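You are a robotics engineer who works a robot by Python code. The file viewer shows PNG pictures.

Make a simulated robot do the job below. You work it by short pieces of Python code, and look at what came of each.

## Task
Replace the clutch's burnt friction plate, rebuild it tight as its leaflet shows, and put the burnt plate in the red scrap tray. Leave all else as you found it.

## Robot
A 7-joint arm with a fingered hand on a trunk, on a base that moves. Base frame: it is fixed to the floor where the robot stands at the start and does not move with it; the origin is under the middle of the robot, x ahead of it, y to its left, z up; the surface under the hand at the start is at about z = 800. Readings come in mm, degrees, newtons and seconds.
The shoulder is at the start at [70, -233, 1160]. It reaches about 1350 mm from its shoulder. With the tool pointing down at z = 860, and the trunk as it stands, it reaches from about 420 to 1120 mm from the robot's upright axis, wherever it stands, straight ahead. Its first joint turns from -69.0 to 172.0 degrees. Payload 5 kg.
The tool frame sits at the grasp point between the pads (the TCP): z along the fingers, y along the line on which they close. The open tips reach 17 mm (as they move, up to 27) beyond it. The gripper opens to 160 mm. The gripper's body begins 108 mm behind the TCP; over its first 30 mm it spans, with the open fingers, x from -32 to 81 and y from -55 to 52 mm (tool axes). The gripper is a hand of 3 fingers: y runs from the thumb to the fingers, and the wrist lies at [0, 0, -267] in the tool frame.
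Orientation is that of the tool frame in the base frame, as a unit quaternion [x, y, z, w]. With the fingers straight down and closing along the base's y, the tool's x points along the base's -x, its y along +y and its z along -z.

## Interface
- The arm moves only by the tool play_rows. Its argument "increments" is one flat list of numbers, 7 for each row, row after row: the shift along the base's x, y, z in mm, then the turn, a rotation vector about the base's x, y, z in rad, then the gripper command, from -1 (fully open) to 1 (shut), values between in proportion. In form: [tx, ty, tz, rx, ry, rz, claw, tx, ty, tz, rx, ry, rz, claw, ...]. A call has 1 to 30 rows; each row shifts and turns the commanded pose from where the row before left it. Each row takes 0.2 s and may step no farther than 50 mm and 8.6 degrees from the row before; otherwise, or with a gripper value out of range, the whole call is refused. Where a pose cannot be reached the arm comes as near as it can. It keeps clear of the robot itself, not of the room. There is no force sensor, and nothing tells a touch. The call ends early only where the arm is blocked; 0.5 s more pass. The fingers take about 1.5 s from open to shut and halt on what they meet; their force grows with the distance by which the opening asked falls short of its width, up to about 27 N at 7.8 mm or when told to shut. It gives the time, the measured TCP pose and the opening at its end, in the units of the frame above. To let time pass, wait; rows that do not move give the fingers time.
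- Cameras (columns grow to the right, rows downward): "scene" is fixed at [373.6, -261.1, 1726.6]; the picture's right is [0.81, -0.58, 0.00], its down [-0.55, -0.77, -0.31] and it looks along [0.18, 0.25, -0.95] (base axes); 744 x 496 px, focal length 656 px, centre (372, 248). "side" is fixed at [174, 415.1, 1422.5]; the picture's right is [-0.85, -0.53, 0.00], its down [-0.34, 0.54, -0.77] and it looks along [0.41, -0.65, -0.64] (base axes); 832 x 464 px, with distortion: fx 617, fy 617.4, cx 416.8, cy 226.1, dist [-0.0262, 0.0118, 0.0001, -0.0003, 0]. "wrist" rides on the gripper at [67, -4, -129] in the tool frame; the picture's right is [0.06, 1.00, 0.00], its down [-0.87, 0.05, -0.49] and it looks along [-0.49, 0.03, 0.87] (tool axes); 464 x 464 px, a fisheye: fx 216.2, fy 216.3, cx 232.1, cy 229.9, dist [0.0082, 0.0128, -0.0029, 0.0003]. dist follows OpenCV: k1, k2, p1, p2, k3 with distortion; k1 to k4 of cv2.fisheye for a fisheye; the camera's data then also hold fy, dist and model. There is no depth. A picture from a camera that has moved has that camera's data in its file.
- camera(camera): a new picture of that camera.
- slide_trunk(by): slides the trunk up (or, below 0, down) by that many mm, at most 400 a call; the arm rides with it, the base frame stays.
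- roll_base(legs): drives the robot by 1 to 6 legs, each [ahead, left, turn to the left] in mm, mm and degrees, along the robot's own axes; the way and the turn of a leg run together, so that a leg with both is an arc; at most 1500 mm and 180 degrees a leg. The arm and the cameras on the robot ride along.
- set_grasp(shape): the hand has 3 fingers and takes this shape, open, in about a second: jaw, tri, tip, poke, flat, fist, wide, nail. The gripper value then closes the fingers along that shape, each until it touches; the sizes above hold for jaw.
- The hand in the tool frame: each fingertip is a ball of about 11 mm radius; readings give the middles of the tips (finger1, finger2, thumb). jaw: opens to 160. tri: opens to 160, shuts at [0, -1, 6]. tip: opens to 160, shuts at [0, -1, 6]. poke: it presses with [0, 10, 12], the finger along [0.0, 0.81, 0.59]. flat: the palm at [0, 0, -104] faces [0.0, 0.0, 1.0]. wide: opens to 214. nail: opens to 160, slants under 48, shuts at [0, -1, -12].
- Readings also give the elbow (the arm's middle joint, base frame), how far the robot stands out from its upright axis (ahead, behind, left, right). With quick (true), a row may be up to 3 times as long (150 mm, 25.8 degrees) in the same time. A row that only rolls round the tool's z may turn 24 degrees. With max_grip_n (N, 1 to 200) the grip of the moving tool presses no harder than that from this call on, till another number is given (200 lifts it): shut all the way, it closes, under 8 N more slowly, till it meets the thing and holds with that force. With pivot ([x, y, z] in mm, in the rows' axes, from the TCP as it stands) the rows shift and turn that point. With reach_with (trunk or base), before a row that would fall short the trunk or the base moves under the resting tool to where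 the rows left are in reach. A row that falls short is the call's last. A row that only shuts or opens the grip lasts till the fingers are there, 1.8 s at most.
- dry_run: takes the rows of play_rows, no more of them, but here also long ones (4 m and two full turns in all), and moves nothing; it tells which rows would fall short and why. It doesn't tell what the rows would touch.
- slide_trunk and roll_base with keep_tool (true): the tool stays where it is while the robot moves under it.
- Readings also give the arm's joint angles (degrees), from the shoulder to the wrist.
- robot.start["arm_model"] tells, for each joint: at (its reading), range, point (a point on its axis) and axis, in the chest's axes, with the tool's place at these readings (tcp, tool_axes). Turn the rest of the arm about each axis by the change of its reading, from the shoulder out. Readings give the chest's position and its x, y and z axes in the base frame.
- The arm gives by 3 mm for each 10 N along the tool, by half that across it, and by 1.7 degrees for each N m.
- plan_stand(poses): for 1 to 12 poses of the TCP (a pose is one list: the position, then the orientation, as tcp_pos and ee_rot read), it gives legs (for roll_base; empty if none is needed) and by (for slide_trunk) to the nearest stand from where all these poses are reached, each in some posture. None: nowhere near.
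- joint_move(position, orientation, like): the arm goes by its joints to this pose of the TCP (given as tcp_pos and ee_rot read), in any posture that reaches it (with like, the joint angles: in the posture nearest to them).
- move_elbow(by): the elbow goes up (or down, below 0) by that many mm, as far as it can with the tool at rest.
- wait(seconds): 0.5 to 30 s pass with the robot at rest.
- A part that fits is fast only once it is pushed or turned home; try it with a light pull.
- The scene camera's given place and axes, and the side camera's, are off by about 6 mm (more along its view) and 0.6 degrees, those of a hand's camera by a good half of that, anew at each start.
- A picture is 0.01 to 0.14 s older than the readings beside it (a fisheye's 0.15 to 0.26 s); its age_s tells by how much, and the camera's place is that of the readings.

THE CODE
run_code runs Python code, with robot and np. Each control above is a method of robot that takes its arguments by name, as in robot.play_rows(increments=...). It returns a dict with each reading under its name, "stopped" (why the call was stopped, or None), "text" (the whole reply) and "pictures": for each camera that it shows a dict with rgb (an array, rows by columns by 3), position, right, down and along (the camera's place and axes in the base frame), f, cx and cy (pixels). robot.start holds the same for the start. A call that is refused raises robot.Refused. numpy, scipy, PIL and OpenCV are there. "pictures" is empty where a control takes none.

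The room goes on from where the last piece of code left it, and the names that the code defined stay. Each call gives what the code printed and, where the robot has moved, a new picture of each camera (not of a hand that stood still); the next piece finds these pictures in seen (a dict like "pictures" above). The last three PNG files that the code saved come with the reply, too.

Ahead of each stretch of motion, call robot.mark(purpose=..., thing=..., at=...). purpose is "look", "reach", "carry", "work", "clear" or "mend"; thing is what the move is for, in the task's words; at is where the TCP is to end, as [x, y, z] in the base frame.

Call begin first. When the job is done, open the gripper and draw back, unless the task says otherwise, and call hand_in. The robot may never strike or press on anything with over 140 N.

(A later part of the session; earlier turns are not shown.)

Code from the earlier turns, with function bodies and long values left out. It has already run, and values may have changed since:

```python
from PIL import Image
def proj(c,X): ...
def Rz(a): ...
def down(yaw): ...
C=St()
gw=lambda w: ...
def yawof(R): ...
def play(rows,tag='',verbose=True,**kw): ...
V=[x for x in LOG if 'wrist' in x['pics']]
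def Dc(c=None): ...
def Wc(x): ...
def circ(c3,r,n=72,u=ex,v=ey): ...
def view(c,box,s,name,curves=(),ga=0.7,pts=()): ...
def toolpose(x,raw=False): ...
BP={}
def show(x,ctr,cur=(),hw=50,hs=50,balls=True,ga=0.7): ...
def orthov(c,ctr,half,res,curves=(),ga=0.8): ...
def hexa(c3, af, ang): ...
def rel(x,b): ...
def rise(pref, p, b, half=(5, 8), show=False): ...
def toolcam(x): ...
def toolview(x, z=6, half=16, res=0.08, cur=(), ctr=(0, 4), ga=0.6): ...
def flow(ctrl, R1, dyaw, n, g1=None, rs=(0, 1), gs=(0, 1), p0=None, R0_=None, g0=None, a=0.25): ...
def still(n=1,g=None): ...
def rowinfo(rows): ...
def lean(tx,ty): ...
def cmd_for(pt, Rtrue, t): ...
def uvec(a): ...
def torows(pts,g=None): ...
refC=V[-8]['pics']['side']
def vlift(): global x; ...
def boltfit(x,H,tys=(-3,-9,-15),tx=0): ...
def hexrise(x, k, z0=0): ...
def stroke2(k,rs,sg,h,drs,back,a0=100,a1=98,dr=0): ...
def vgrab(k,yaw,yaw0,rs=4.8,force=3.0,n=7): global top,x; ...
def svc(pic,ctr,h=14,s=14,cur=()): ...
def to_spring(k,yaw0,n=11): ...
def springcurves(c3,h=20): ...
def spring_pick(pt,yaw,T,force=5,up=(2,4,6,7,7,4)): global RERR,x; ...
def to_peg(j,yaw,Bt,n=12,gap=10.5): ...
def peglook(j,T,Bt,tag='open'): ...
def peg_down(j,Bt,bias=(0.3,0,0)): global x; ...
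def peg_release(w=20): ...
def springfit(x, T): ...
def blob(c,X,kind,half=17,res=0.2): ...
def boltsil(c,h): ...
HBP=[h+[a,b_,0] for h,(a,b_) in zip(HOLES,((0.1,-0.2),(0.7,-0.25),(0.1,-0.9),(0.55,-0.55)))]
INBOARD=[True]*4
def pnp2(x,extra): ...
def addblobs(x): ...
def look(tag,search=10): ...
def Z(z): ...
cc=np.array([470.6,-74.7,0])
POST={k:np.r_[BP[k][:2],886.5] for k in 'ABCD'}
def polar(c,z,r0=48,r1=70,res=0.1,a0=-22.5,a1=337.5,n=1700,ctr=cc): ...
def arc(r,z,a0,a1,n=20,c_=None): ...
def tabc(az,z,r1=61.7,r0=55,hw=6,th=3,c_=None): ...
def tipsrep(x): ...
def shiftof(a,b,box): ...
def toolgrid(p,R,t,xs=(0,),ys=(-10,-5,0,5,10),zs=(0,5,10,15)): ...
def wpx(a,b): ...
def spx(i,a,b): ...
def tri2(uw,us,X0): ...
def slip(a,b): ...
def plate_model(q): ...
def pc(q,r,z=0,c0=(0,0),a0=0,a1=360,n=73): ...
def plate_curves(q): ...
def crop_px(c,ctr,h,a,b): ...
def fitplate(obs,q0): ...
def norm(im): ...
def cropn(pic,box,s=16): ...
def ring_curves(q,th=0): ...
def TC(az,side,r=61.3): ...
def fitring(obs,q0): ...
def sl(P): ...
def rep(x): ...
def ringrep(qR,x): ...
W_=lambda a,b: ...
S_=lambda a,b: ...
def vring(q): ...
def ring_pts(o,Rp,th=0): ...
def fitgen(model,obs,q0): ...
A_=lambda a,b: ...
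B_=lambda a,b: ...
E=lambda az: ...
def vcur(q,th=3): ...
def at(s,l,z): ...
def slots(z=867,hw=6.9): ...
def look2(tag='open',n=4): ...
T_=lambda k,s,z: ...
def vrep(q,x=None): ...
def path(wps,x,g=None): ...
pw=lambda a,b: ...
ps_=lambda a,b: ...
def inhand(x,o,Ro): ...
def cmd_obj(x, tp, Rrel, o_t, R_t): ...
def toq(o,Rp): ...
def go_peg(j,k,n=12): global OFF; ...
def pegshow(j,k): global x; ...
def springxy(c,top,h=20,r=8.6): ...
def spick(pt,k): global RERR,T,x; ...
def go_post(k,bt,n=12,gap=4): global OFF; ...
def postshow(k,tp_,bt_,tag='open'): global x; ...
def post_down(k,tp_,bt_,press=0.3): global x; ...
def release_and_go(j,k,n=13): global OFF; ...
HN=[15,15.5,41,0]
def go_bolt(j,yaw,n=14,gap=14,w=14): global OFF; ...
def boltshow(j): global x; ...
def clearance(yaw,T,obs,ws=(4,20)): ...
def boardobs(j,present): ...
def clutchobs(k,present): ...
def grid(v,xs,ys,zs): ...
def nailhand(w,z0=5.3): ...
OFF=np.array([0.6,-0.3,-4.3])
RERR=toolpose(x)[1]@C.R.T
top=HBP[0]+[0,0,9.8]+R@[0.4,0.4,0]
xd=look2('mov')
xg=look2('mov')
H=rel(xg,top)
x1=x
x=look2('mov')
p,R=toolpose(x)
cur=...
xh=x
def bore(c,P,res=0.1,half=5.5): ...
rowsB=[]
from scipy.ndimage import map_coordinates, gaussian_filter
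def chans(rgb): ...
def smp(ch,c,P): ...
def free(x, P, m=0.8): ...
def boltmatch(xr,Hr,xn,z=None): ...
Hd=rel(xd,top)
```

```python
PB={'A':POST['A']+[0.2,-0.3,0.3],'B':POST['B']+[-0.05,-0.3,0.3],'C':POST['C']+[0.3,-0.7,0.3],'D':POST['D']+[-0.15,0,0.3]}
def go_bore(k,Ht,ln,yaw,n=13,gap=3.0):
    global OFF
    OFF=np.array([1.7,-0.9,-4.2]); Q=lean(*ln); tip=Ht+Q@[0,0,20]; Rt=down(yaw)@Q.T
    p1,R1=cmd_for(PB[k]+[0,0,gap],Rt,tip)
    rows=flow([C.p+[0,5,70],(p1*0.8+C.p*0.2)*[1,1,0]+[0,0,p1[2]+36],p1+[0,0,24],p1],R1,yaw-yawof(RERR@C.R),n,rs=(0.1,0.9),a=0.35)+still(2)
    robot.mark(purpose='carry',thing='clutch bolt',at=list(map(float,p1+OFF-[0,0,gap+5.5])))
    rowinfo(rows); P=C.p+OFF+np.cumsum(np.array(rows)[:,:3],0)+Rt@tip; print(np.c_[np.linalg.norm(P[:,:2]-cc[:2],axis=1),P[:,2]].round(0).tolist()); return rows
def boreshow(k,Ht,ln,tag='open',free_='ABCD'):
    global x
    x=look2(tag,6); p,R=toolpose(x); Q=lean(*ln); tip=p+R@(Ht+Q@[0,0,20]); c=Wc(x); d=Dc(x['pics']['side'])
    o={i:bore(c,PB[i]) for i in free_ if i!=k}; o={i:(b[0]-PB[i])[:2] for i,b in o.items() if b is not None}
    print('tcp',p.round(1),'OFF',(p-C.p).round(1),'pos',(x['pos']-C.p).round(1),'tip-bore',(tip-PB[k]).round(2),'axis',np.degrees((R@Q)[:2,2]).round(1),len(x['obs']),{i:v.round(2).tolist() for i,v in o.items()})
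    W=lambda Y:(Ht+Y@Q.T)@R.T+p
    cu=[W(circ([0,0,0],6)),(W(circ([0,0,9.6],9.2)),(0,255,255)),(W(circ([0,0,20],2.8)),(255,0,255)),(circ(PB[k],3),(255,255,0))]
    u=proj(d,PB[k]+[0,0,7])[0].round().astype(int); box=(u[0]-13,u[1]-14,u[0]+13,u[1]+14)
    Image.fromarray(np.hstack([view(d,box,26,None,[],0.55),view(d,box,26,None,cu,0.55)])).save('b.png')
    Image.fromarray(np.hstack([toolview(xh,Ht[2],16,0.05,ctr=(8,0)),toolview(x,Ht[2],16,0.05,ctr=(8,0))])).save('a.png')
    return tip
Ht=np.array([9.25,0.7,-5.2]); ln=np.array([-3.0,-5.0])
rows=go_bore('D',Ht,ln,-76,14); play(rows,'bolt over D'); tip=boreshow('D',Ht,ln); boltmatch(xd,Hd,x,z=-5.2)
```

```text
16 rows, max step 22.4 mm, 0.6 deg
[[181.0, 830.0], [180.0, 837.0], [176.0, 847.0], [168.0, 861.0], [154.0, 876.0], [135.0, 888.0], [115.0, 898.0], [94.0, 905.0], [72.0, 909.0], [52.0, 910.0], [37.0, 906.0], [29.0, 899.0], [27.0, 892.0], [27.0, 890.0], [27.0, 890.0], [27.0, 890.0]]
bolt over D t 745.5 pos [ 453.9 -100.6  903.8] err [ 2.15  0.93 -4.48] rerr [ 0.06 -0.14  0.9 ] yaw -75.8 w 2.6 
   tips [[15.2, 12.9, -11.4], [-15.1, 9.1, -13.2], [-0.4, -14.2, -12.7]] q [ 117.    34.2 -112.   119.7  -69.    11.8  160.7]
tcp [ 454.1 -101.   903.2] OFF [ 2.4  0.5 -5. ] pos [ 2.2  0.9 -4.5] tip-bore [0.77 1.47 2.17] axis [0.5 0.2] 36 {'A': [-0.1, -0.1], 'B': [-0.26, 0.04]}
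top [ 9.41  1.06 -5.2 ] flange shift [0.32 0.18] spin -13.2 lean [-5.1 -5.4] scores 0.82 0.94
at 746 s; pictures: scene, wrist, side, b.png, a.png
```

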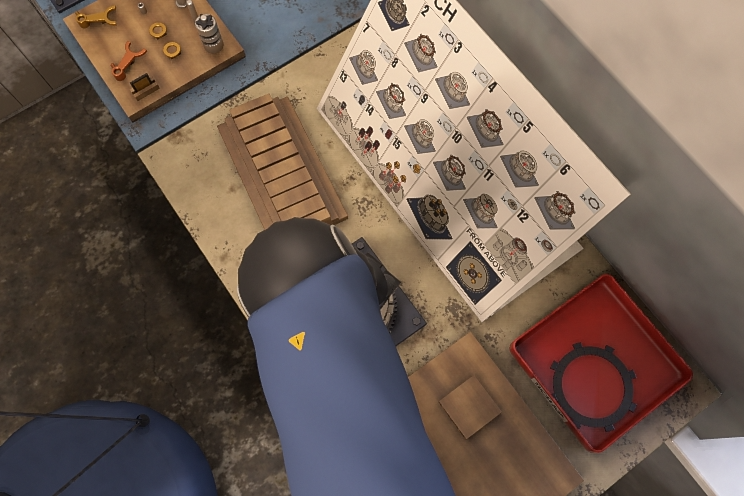

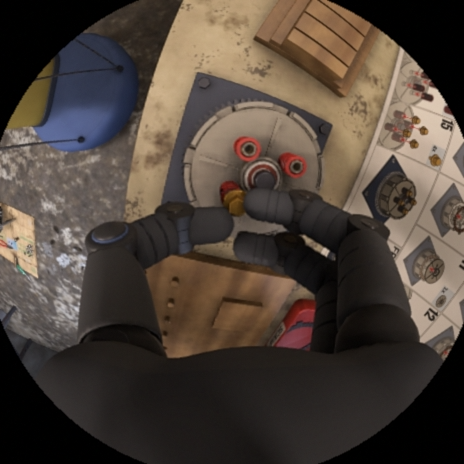

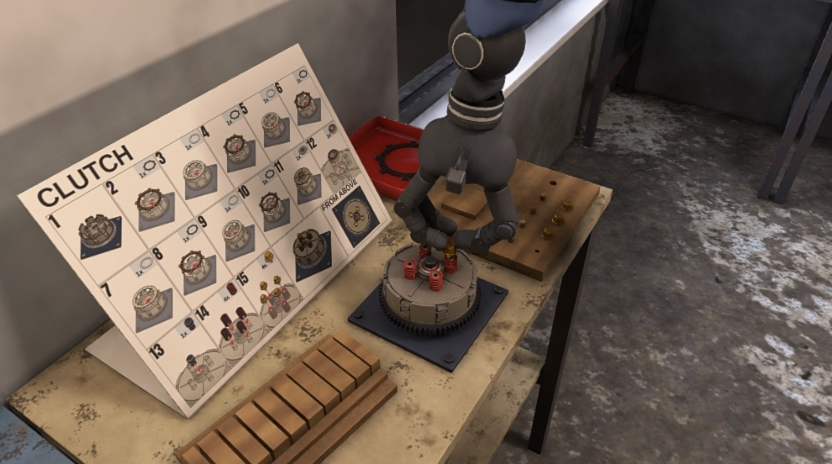

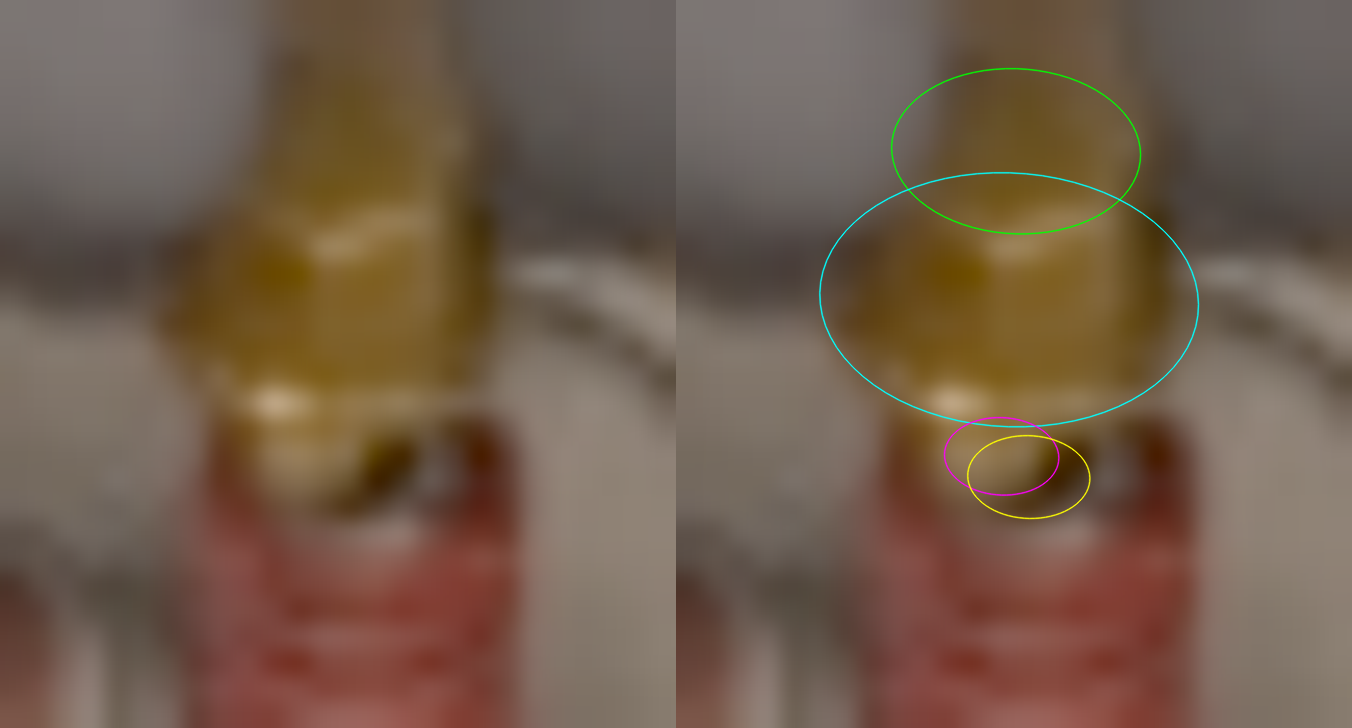

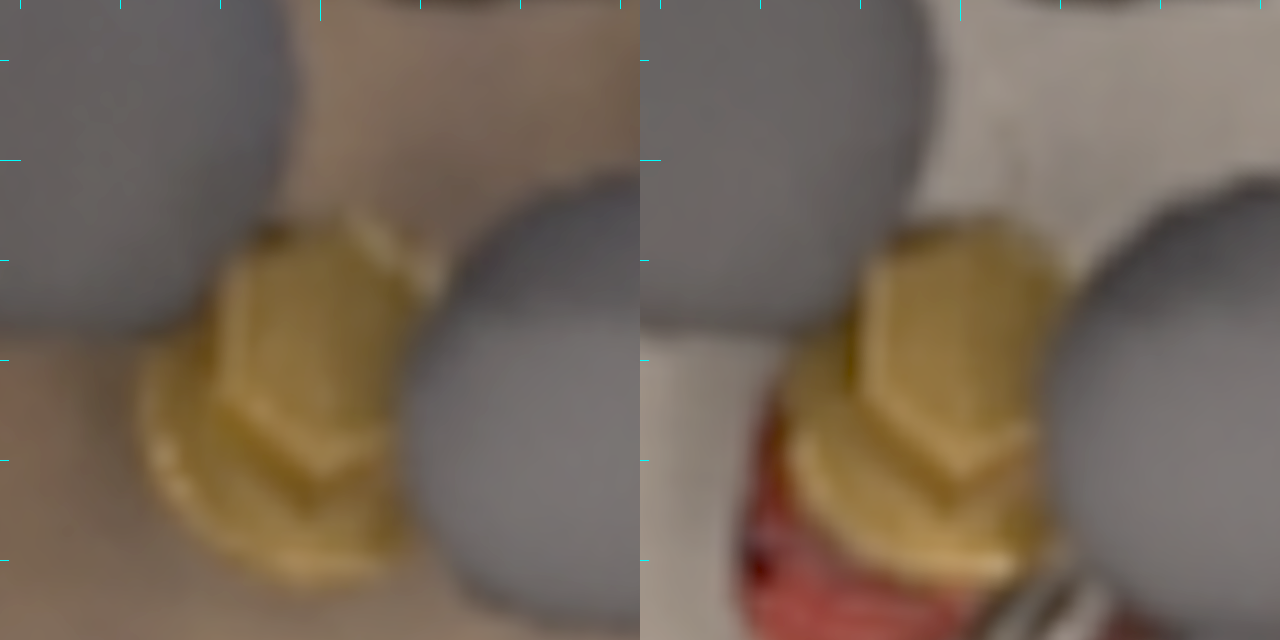

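```python
Ht=np.array([9.35,1.0,-5.2]); ln=np.array([-4.2,-4.9])
play(torows([C.p+[-0.9,-0.85,-0.3],C.p+[-1.36,-1.27,-0.6]])+still(2),'centre',verbose=False); tip=boreshow('D',Ht,ln)
```

```text
tcp [ 452.3 -103.2  902.8] OFF [ 1.9 -0.4 -4.9] pos [ 2.2  1.2 -6. ] tip-bore [-0.67 -0.93  1.77] axis [ 0.8 -1. ] 36 {'A': [0.19, -0.09], 'B': [0.01, 0.04]}
at 746 s; pictures: scene, wrist, side, b.png, a.png
```

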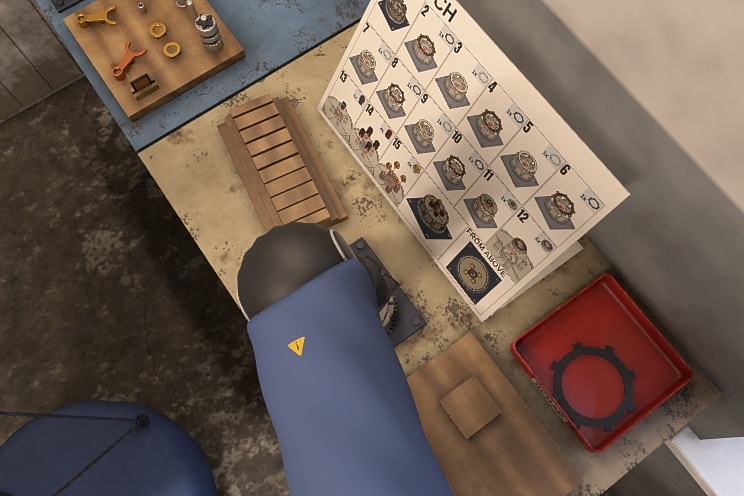

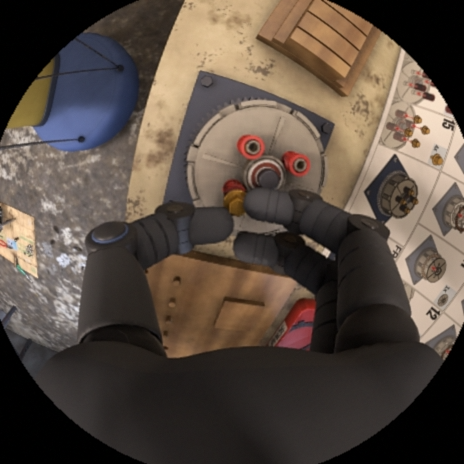

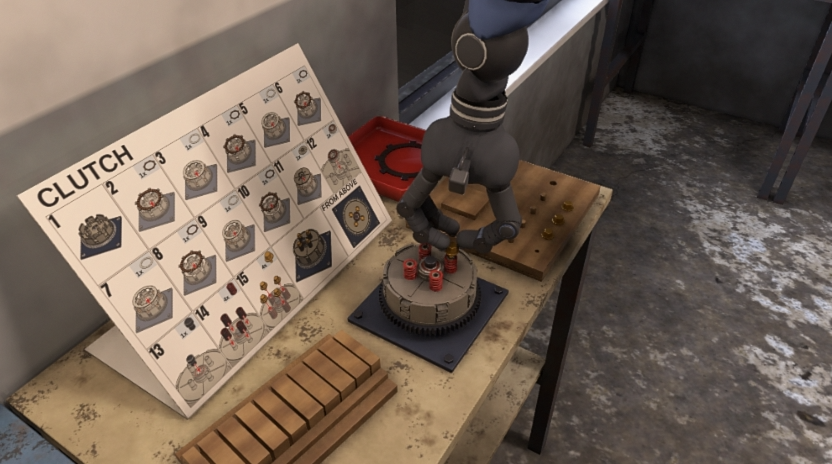

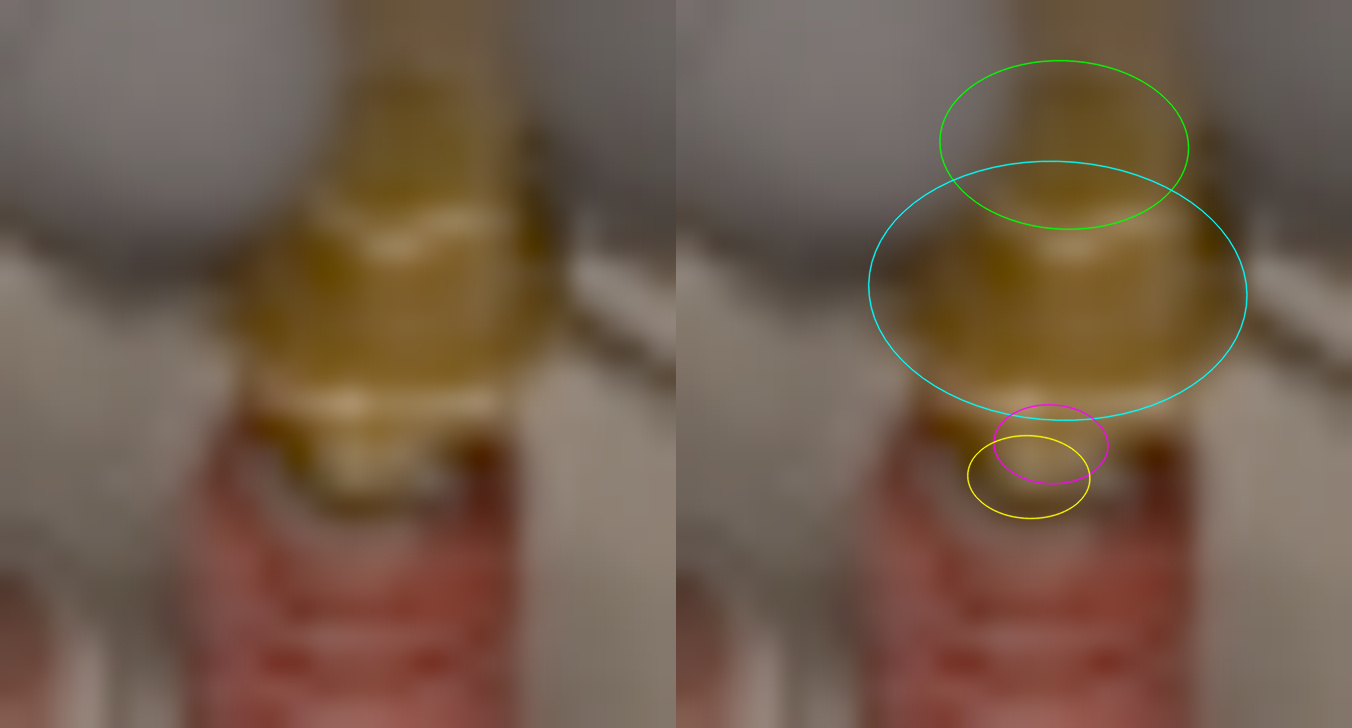

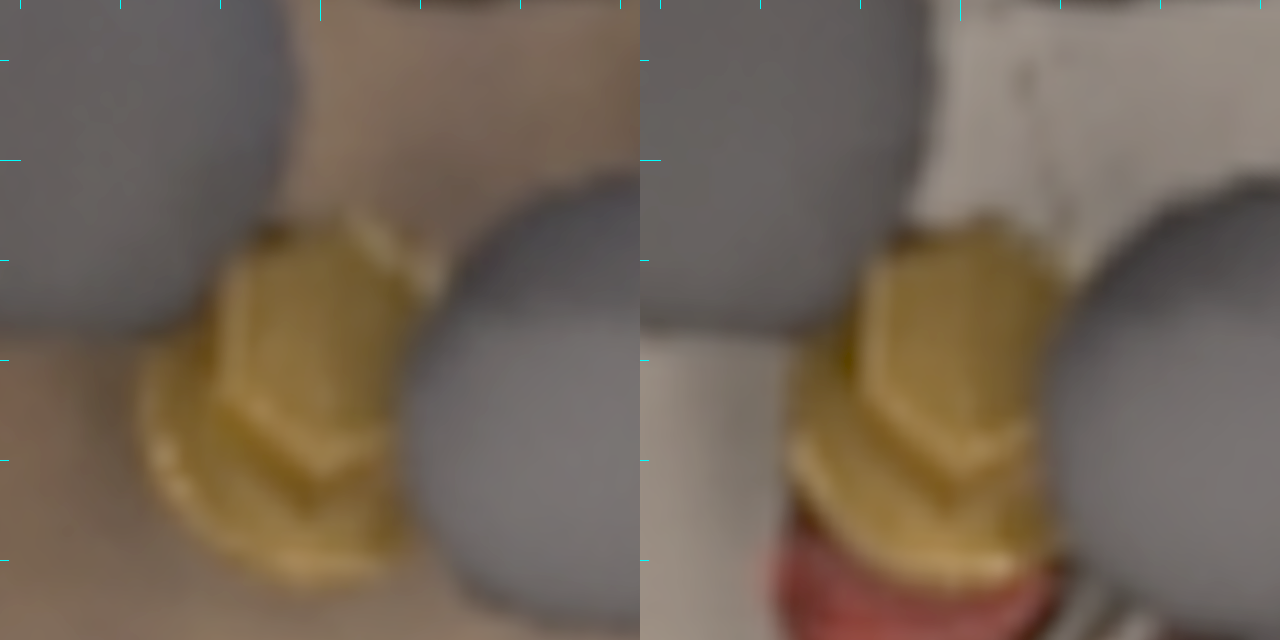

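```python
ex=uvec(104); ey=uvec(14); dv=0.95*ex+0.7*ey
play(torows([C.p+dv,C.p+dv+[0,0,-1.0],C.p+dv+[0,0,-2.0],C.p+dv+[0,0,-3.0]])+still(2),'enter',verbose=False); tip=boreshow('D',Ht,ln,'pull')
```

```text
tcp [ 452.  -102.   900.1] OFF [ 1.1 -0.3 -4.6] pos [ 0.2  0.5 -4.1] tip-bore [-0.99  0.24 -0.93] axis [ 0.8 -1. ] 36 {'A': [-0.03, 0.01], 'B': [-0.22, -0.1]}
at 748 s; pictures: scene, wrist, side, b.png, a.png
```

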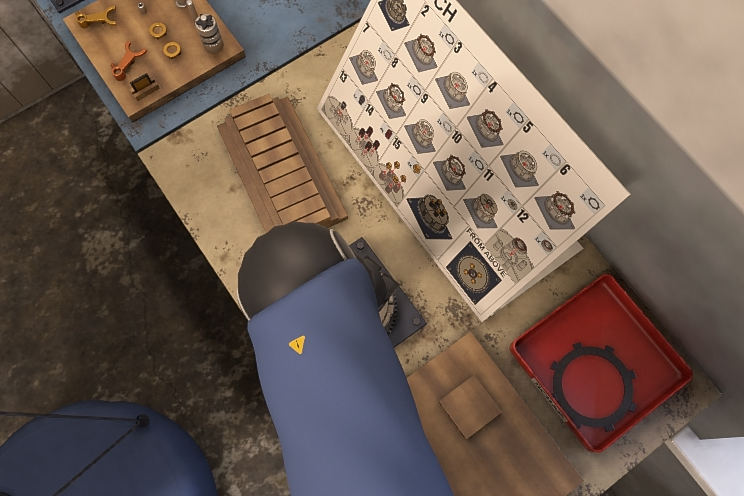

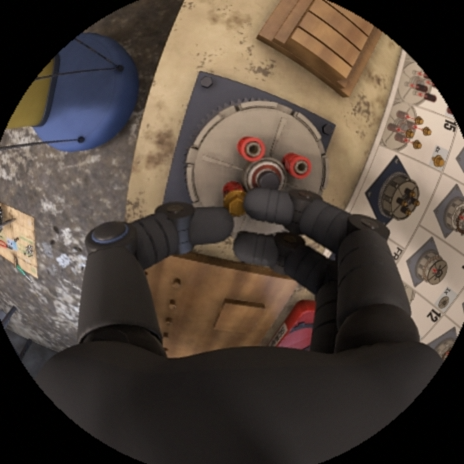

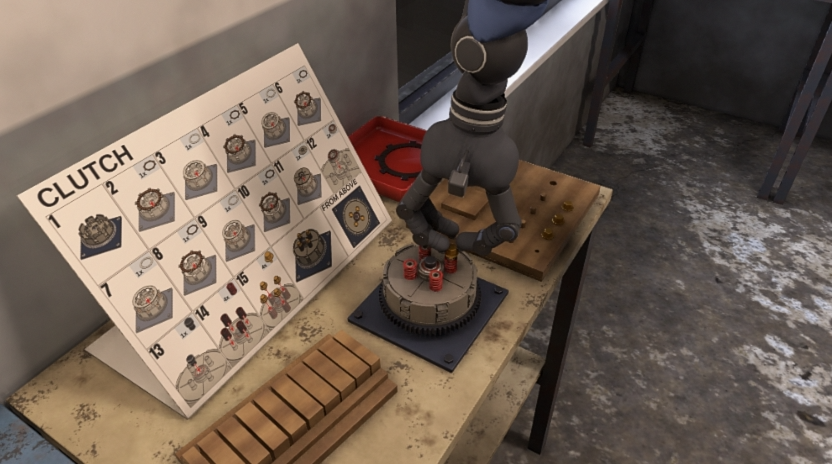

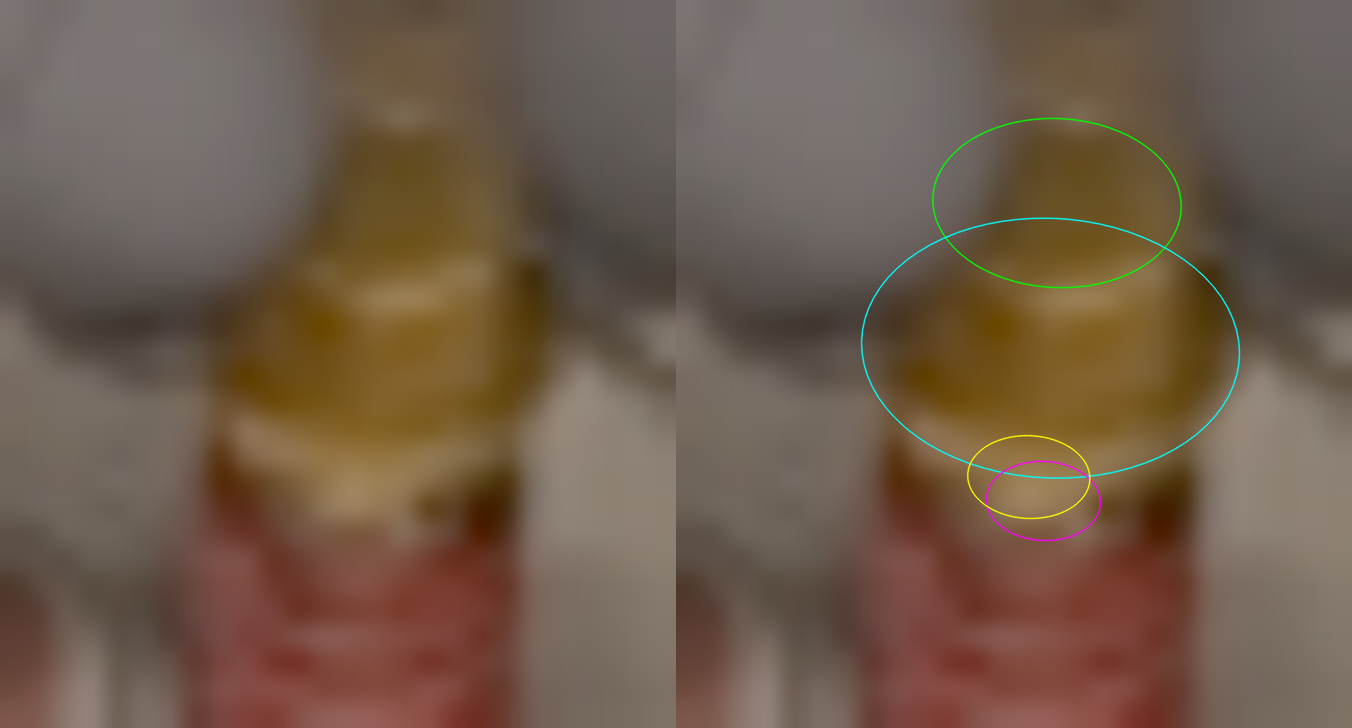

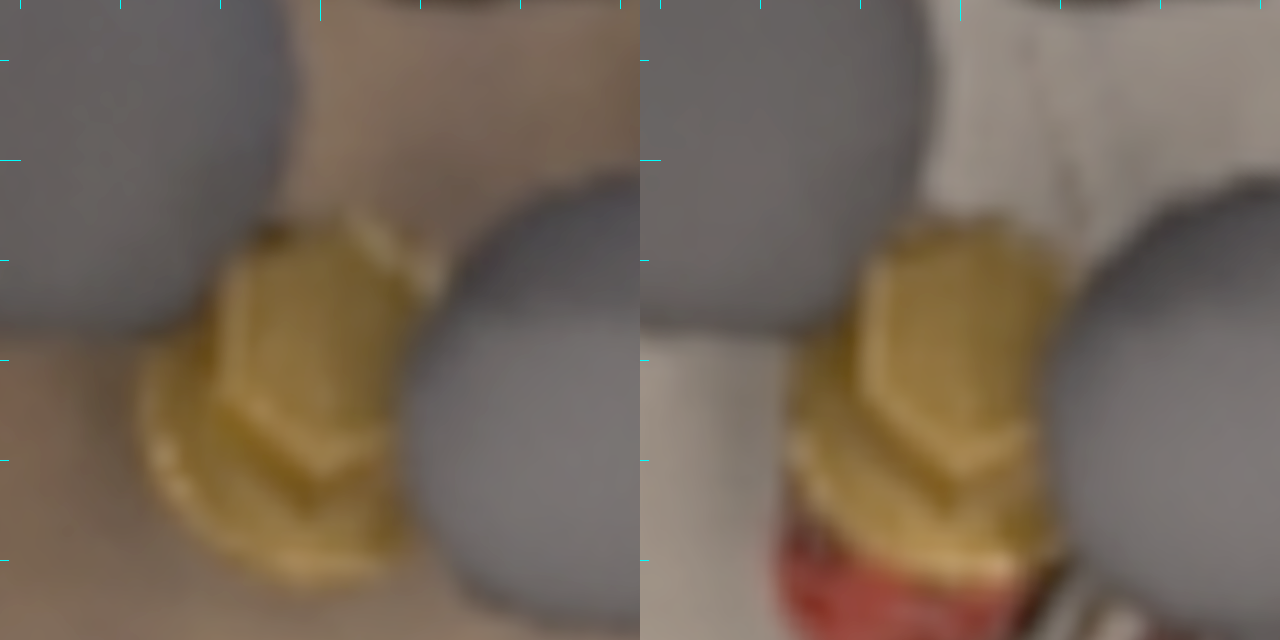

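```python
dv=np.array([0.4,-0.1,0])
play(torows([C.p+dv+[0,0,-0.8],C.p+dv+[0,0,-2.0],C.p+dv+[0,0,-3.2],C.p+dv+[0,0,-4.2]])+still(2),'enter',verbose=False); tip=boreshow('D',Ht,ln,'pull'); boltmatch(xd,Hd,x,z=-5.2)
print('head top z',(toolpose(x)[0]+toolpose(x)[1]@Ht).round(1))
```

```text
tcp [ 452.8 -102.2  897.6] OFF [ 1.5 -0.4 -2.9] pos [ 1.  -0.9 -3.2] tip-bore [-0.19  0.02 -3.46] axis [ 0.8 -0.9] 35 {'A': [0.08, 0.07], 'B': [-0.19, 0.01]}
top [ 9.04  1.09 -5.2 ] flange shift [0.36 0.39] spin -16.1 lean [-2.4 -4.2] scores 0.83 0.92
head top z [451.  -93.3 903.3]
at 749 s; pictures: scene, wrist, side, b.png, a.png
```

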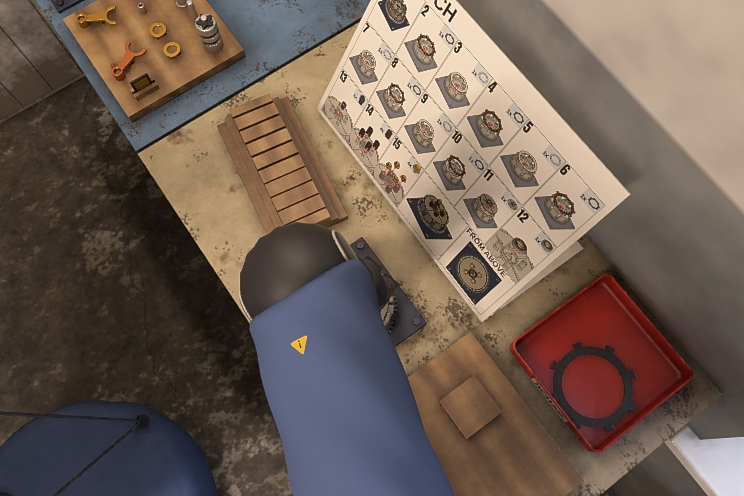

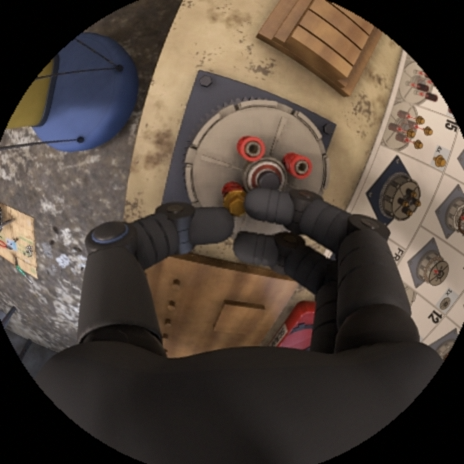

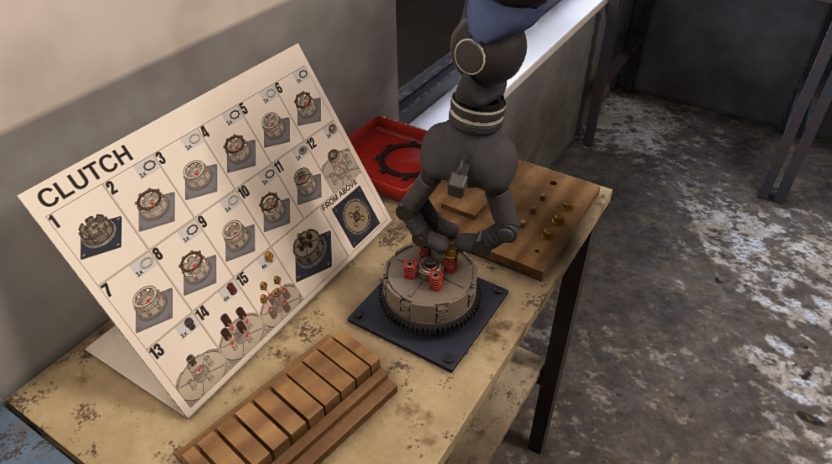

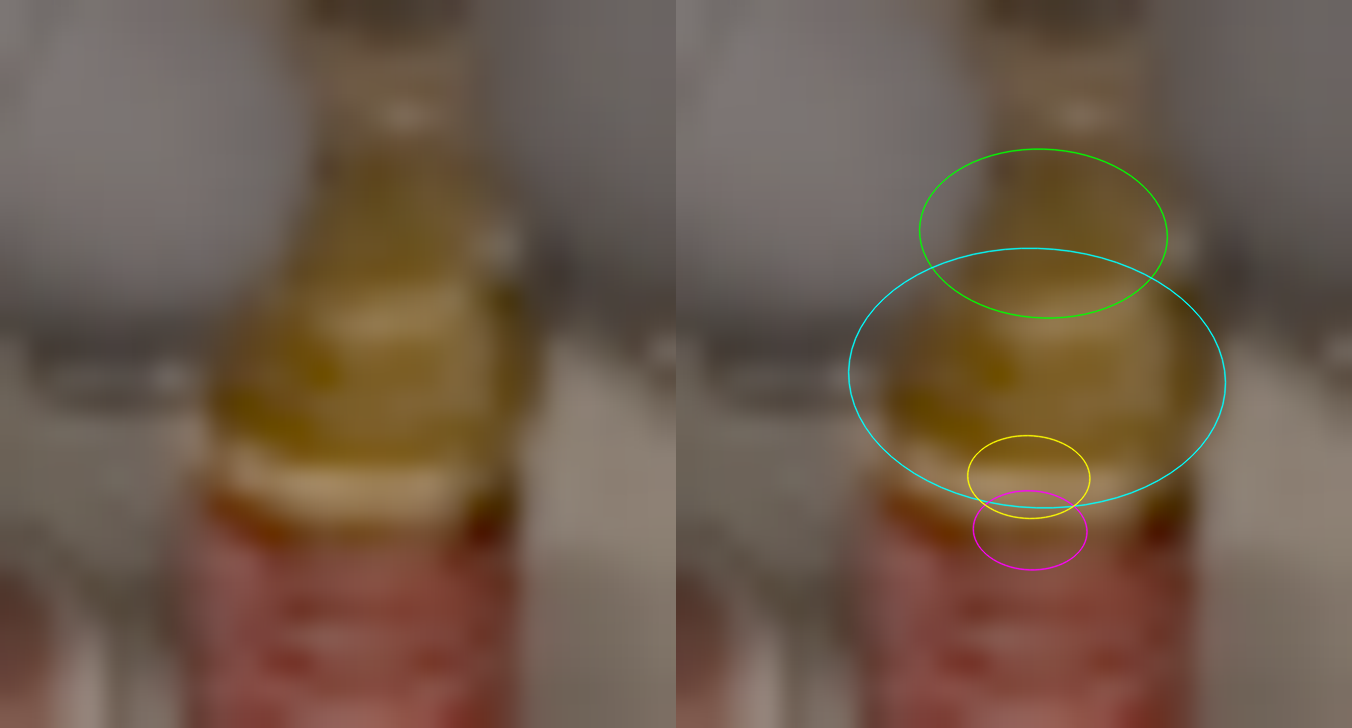

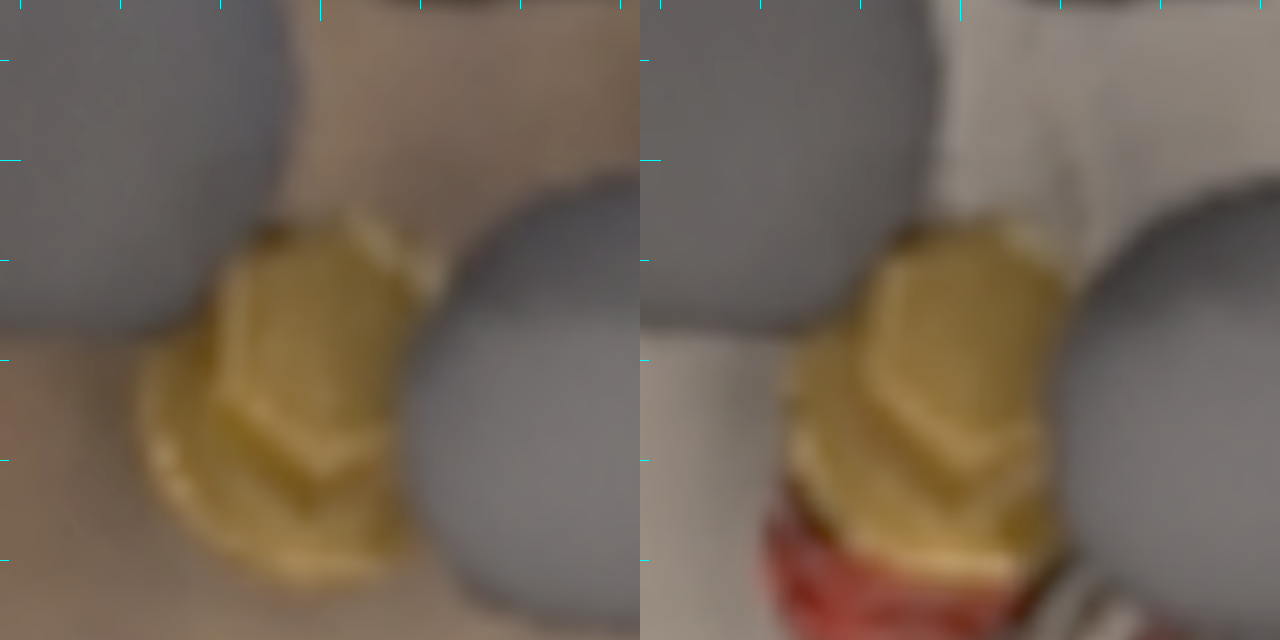

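```python
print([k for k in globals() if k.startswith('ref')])
for v in V[-4:]: print(rise(refC,v['pics']['side'],BP['D']))
cands=[]
for i,v in enumerate(V[:175]):
    p,R=toolpose(v)
    try: r_=rise(refC,v['pics']['side'],BP['D'])
    except Exception as e_: continue
    if r_[1]>0.8 and r_[0]>2: cands.append(i); print(i,v['tag'],p.round(0),round(yawof(R)),r_,end=' | ')
d=Dc(); u=proj(d,PB['D']+[0,0,7])[0].round().astype(int); box=(u[0]-13,u[1]-14,u[0]+13,u[1]+14)
cu=[(circ(BP['D']+[0,0,5-9.6],9.2),(0,255,255)),circ(BP['D']+[0,0,5],6)]
ims=[view(Dc(pic),box,14,None,cu,0.55) for pic in [refC]+[V[i]['pics']['side'] for i in cands[-2:]]+[x['pics']['side']]]
Image.fromarray(np.hstack(ims)).save('a.png')
```

```text
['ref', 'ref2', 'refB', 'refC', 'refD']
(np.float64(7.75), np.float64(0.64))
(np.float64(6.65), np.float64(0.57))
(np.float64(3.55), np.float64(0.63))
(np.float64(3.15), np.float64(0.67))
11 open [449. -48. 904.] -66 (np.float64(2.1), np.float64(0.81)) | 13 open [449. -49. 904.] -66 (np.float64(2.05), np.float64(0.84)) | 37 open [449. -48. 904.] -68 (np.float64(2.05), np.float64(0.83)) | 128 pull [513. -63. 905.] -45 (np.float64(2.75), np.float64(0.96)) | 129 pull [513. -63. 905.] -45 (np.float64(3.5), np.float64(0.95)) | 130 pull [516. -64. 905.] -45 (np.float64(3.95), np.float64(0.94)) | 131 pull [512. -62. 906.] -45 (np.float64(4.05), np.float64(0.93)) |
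at 749 s; pictures: a.png
```

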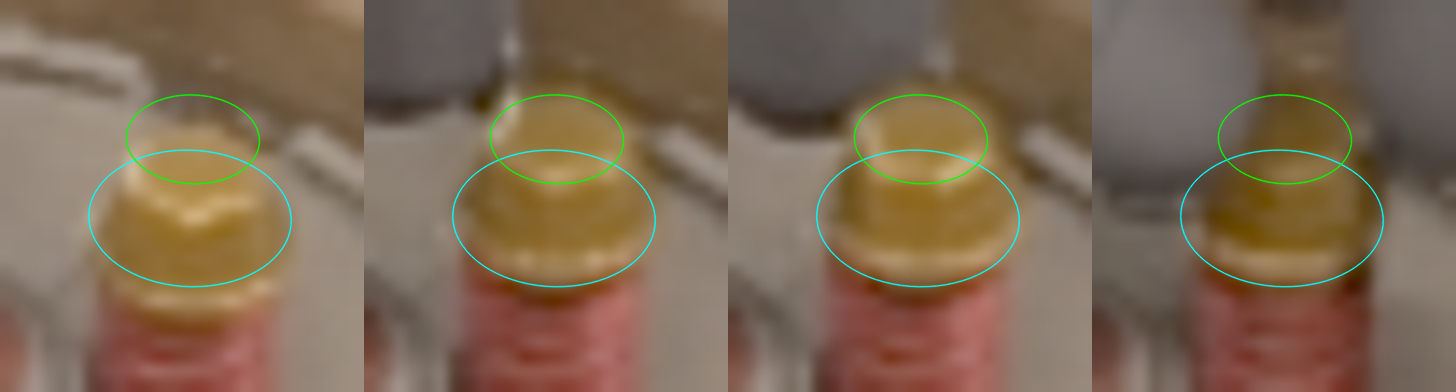

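```python
HN=[20,15.5,41,0]; YP=[-76,-82,-68,15]; TN=np.array([7.7,0.1,-4.8])
def bolt_release_go(j,n=13):
    global OFF
    robot.mark(purpose='clear',thing='clutch bolt',at=list(map(float,C.p+OFF+[0,0,16])))
    g_=gw(15); play([[0,0,1.2,0,0,0,g_],[0,0,1.5,0,0,0,g_],[0,0,12,0,0,0,g_]],'off',verbose=False,max_grip_n=200)
    if j is None: return
    OFF=np.array([0.0,0.0,-5.0]); p1,R1=cmd_for(HBP[j]+[0,0,9.8+11],down(YP[j]),TN); zt=930
    rows=flow([C.p*[1,1,0]+[0,0,zt]+(p1-C.p)*[0.05,0.05,0],(p1*0.85+C.p*0.15)*[1,1,0]+[0,0,zt],p1+[0,0,25],p1],R1,YP[j]-yawof(RERR@C.R),n,rs=(0.05,0.97))+still(2)
    robot.mark(purpose='reach',thing='clutch bolt',at=list(map(float,p1+OFF-[0,0,11])))
    rowinfo(rows); print((C.p+OFF+np.cumsum(np.array(rows)[:,:3],0)).round(0).tolist())
    play(rows,'to bolt'); boltshow(j)
RERR=Rz(0.8)
bolt_release_go(1)
```

```text
15 rows, max step 23.4 mm, 0.8 deg
[[450.0, -104.0, 912.0], [447.0, -114.0, 915.0], [441.0, -131.0, 917.0], [433.0, -153.0, 917.0], [425.0, -175.0, 914.0], [417.0, -196.0, 909.0], [409.0, -217.0, 903.0], [402.0, -238.0, 894.0], [395.0, -256.0, 881.0], [389.0, -272.0, 865.0], [386.0, -280.0, 850.0], [385.0, -283.0, 839.0], [385.0, -283.0, 836.0], [385.0, -283.0, 836.0], [385.0, -283.0, 836.0]]
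to bolt t 753.2 pos [ 386.  -283.5  834.4] err [ 0.58 -0.41 -6.1 ] rerr [0.32 0.02 0.83] yaw -82.0 w 15.4 
   tips [[14.8, 18.3, -12.1], [-14.8, 17.4, -11.6], [-0.3, -20.5, -13.1]] q [ 116.7   51.  -119.8  126.9  -73.5    7.9  154.9]
tcp [ 384.7 -283.1  837.4] yaw -82.0 OFF [-0.8 -0.  -3.1] top in tool [7.6 0.9 8.1] 13 hex (np.float64(16.9), np.float64(0.44))
at 753 s; pictures: scene, wrist, side, a.png, b.png
```

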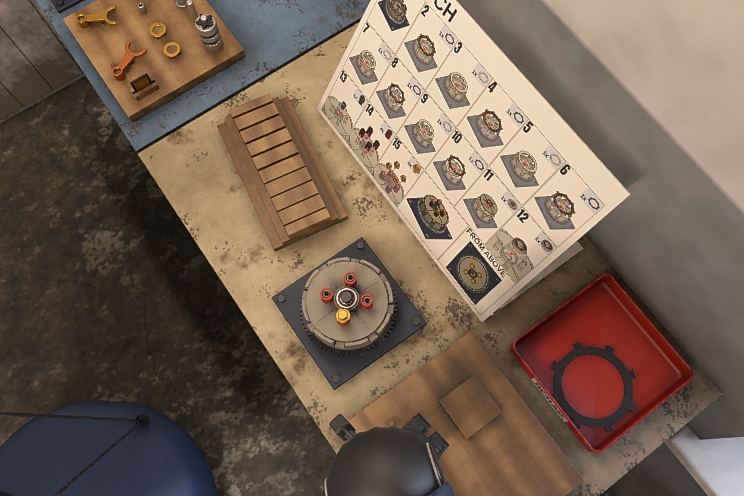

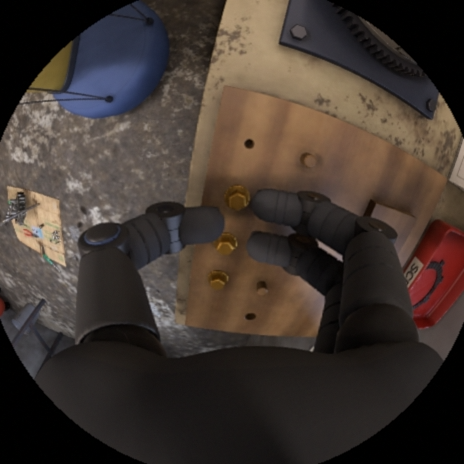

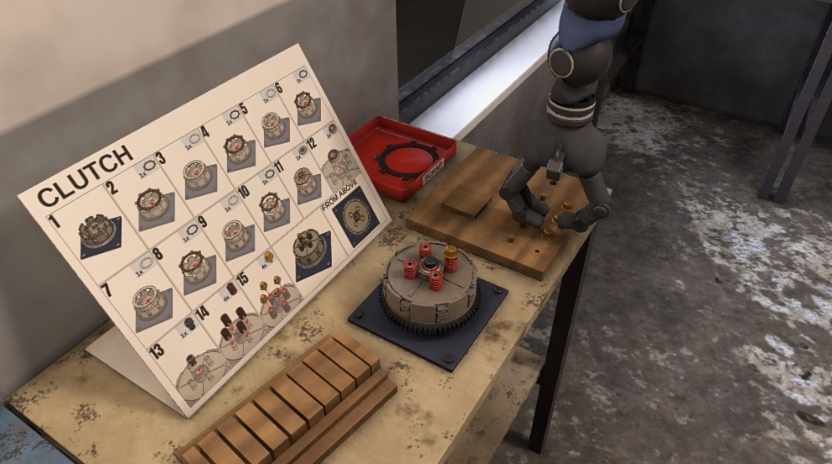

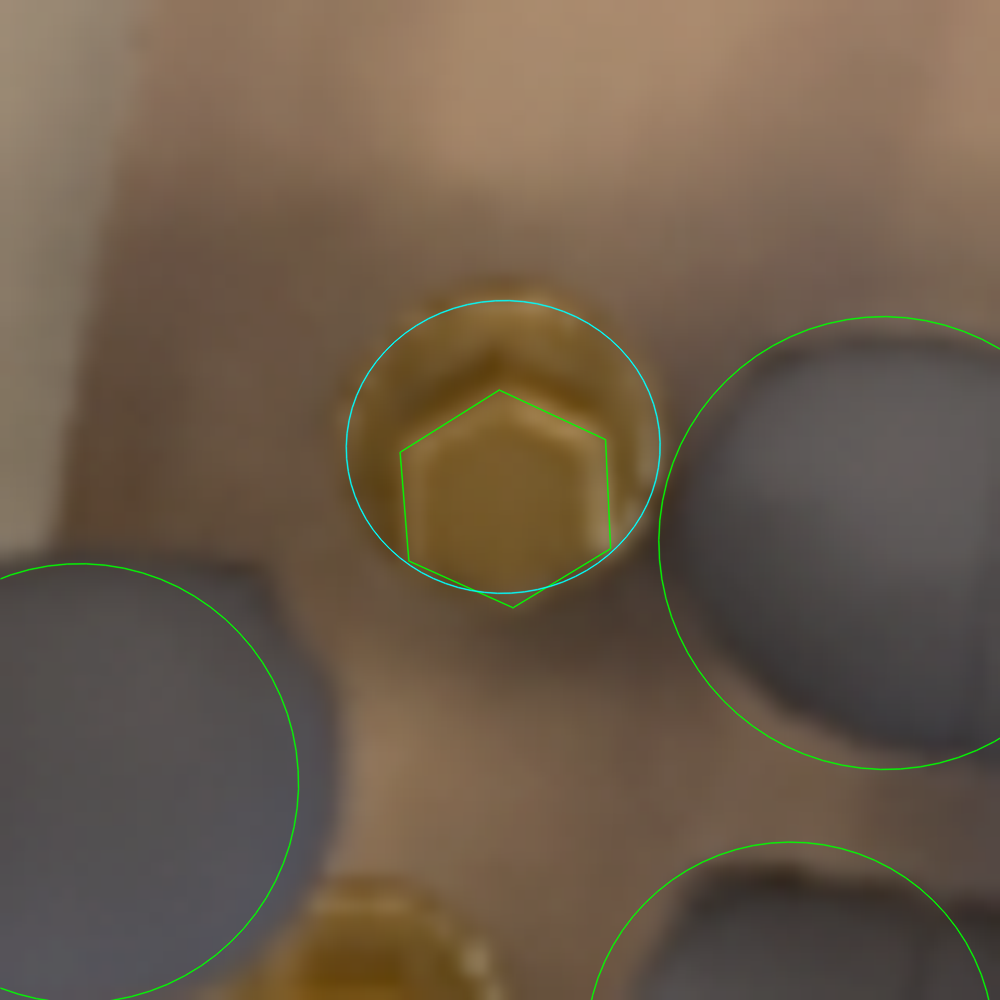

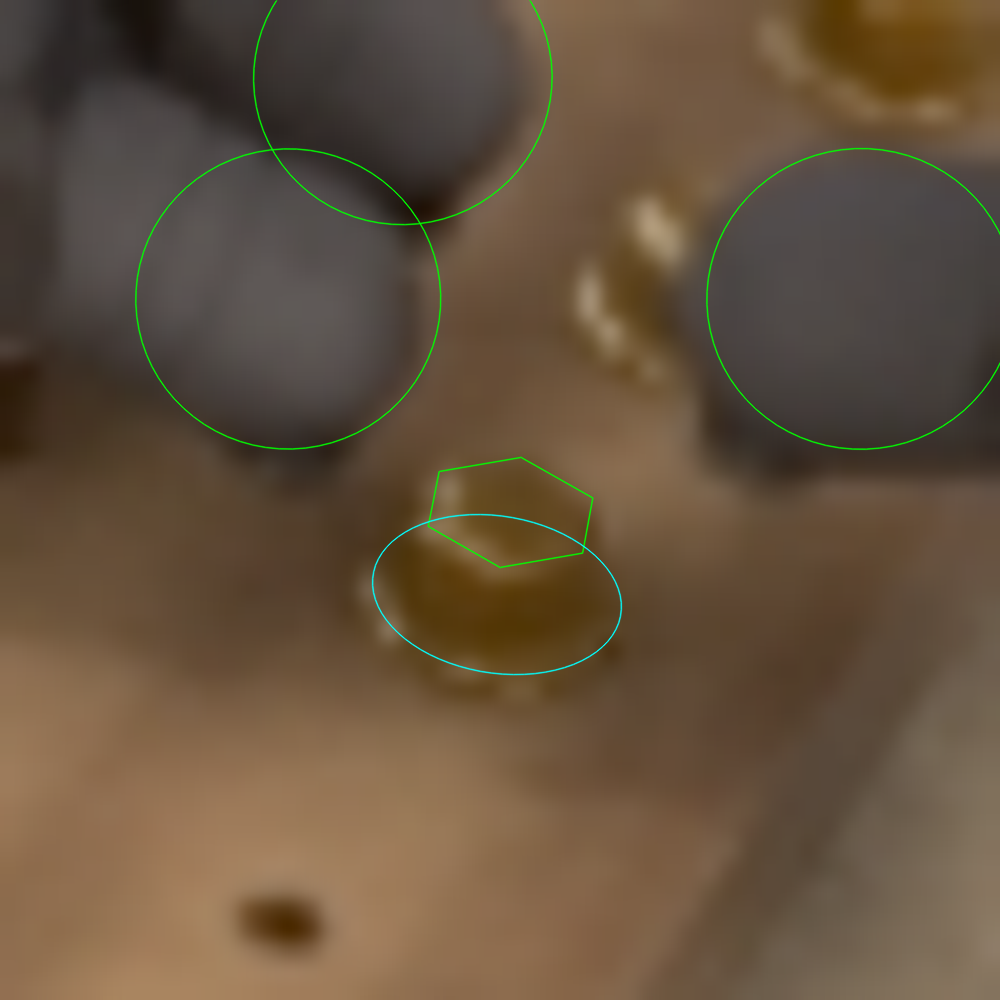

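```python
def along(v,z):
    # the tool point on the same ray of the hand camera, at depth z
    cp=toolcam(x)['position']; return cp+(v-cp)*(z-cp[2])/(v[2]-cp[2])
def bolt_down(j,dz=0.0,adj=(0,0)):
    global x,xd,top,OFF,Hd
    top=HBP[j]+[0,0,9.8]; p,R=toolpose(x); h=rel(x,top)+[adj[0],adj[1],0]; h=along(h,h[2]+dz); print('top in tool',h.round(1))
    dv=R@(h-TN); p1=C.p+dv
    play(flow([p1*[1,1,0]+[0,0,C.p[2]-4],p1],C.R,0,3,gw(12),a=0.35)+still(2,gw(12)),'down',verbose=False)
    xd=x=look2('mov'); Hd=rel(xd,top); print('OFF',(toolpose(xd)[0]-C.p).round(1),'pos',(xd['pos']-C.p).round(1),'rel',Hd.round(1),xd['tips'].round(1).tolist())
    show(x,top,[hexa(top,11.4,HN[j]),(circ(top-[0,0,8],9.2),(0,255,255))],hw=40,hs=25,balls=True)
bolt_down(1,dz=-1.7,adj=(0.1,0))
```

```text
top in tool [8.4 0.8 6.4]
OFF [-0.8  0.8 -3.3] pos [ 0.2  0.5 -5.4] rel [ 6.   0.2 -3.4] [[15.3, 16.0, -12.5], [-15.0, 16.1, -11.9], [0.0, -18.4, -12.6]]
at 754 s; pictures: scene, wrist, side, a.png, b.png
```

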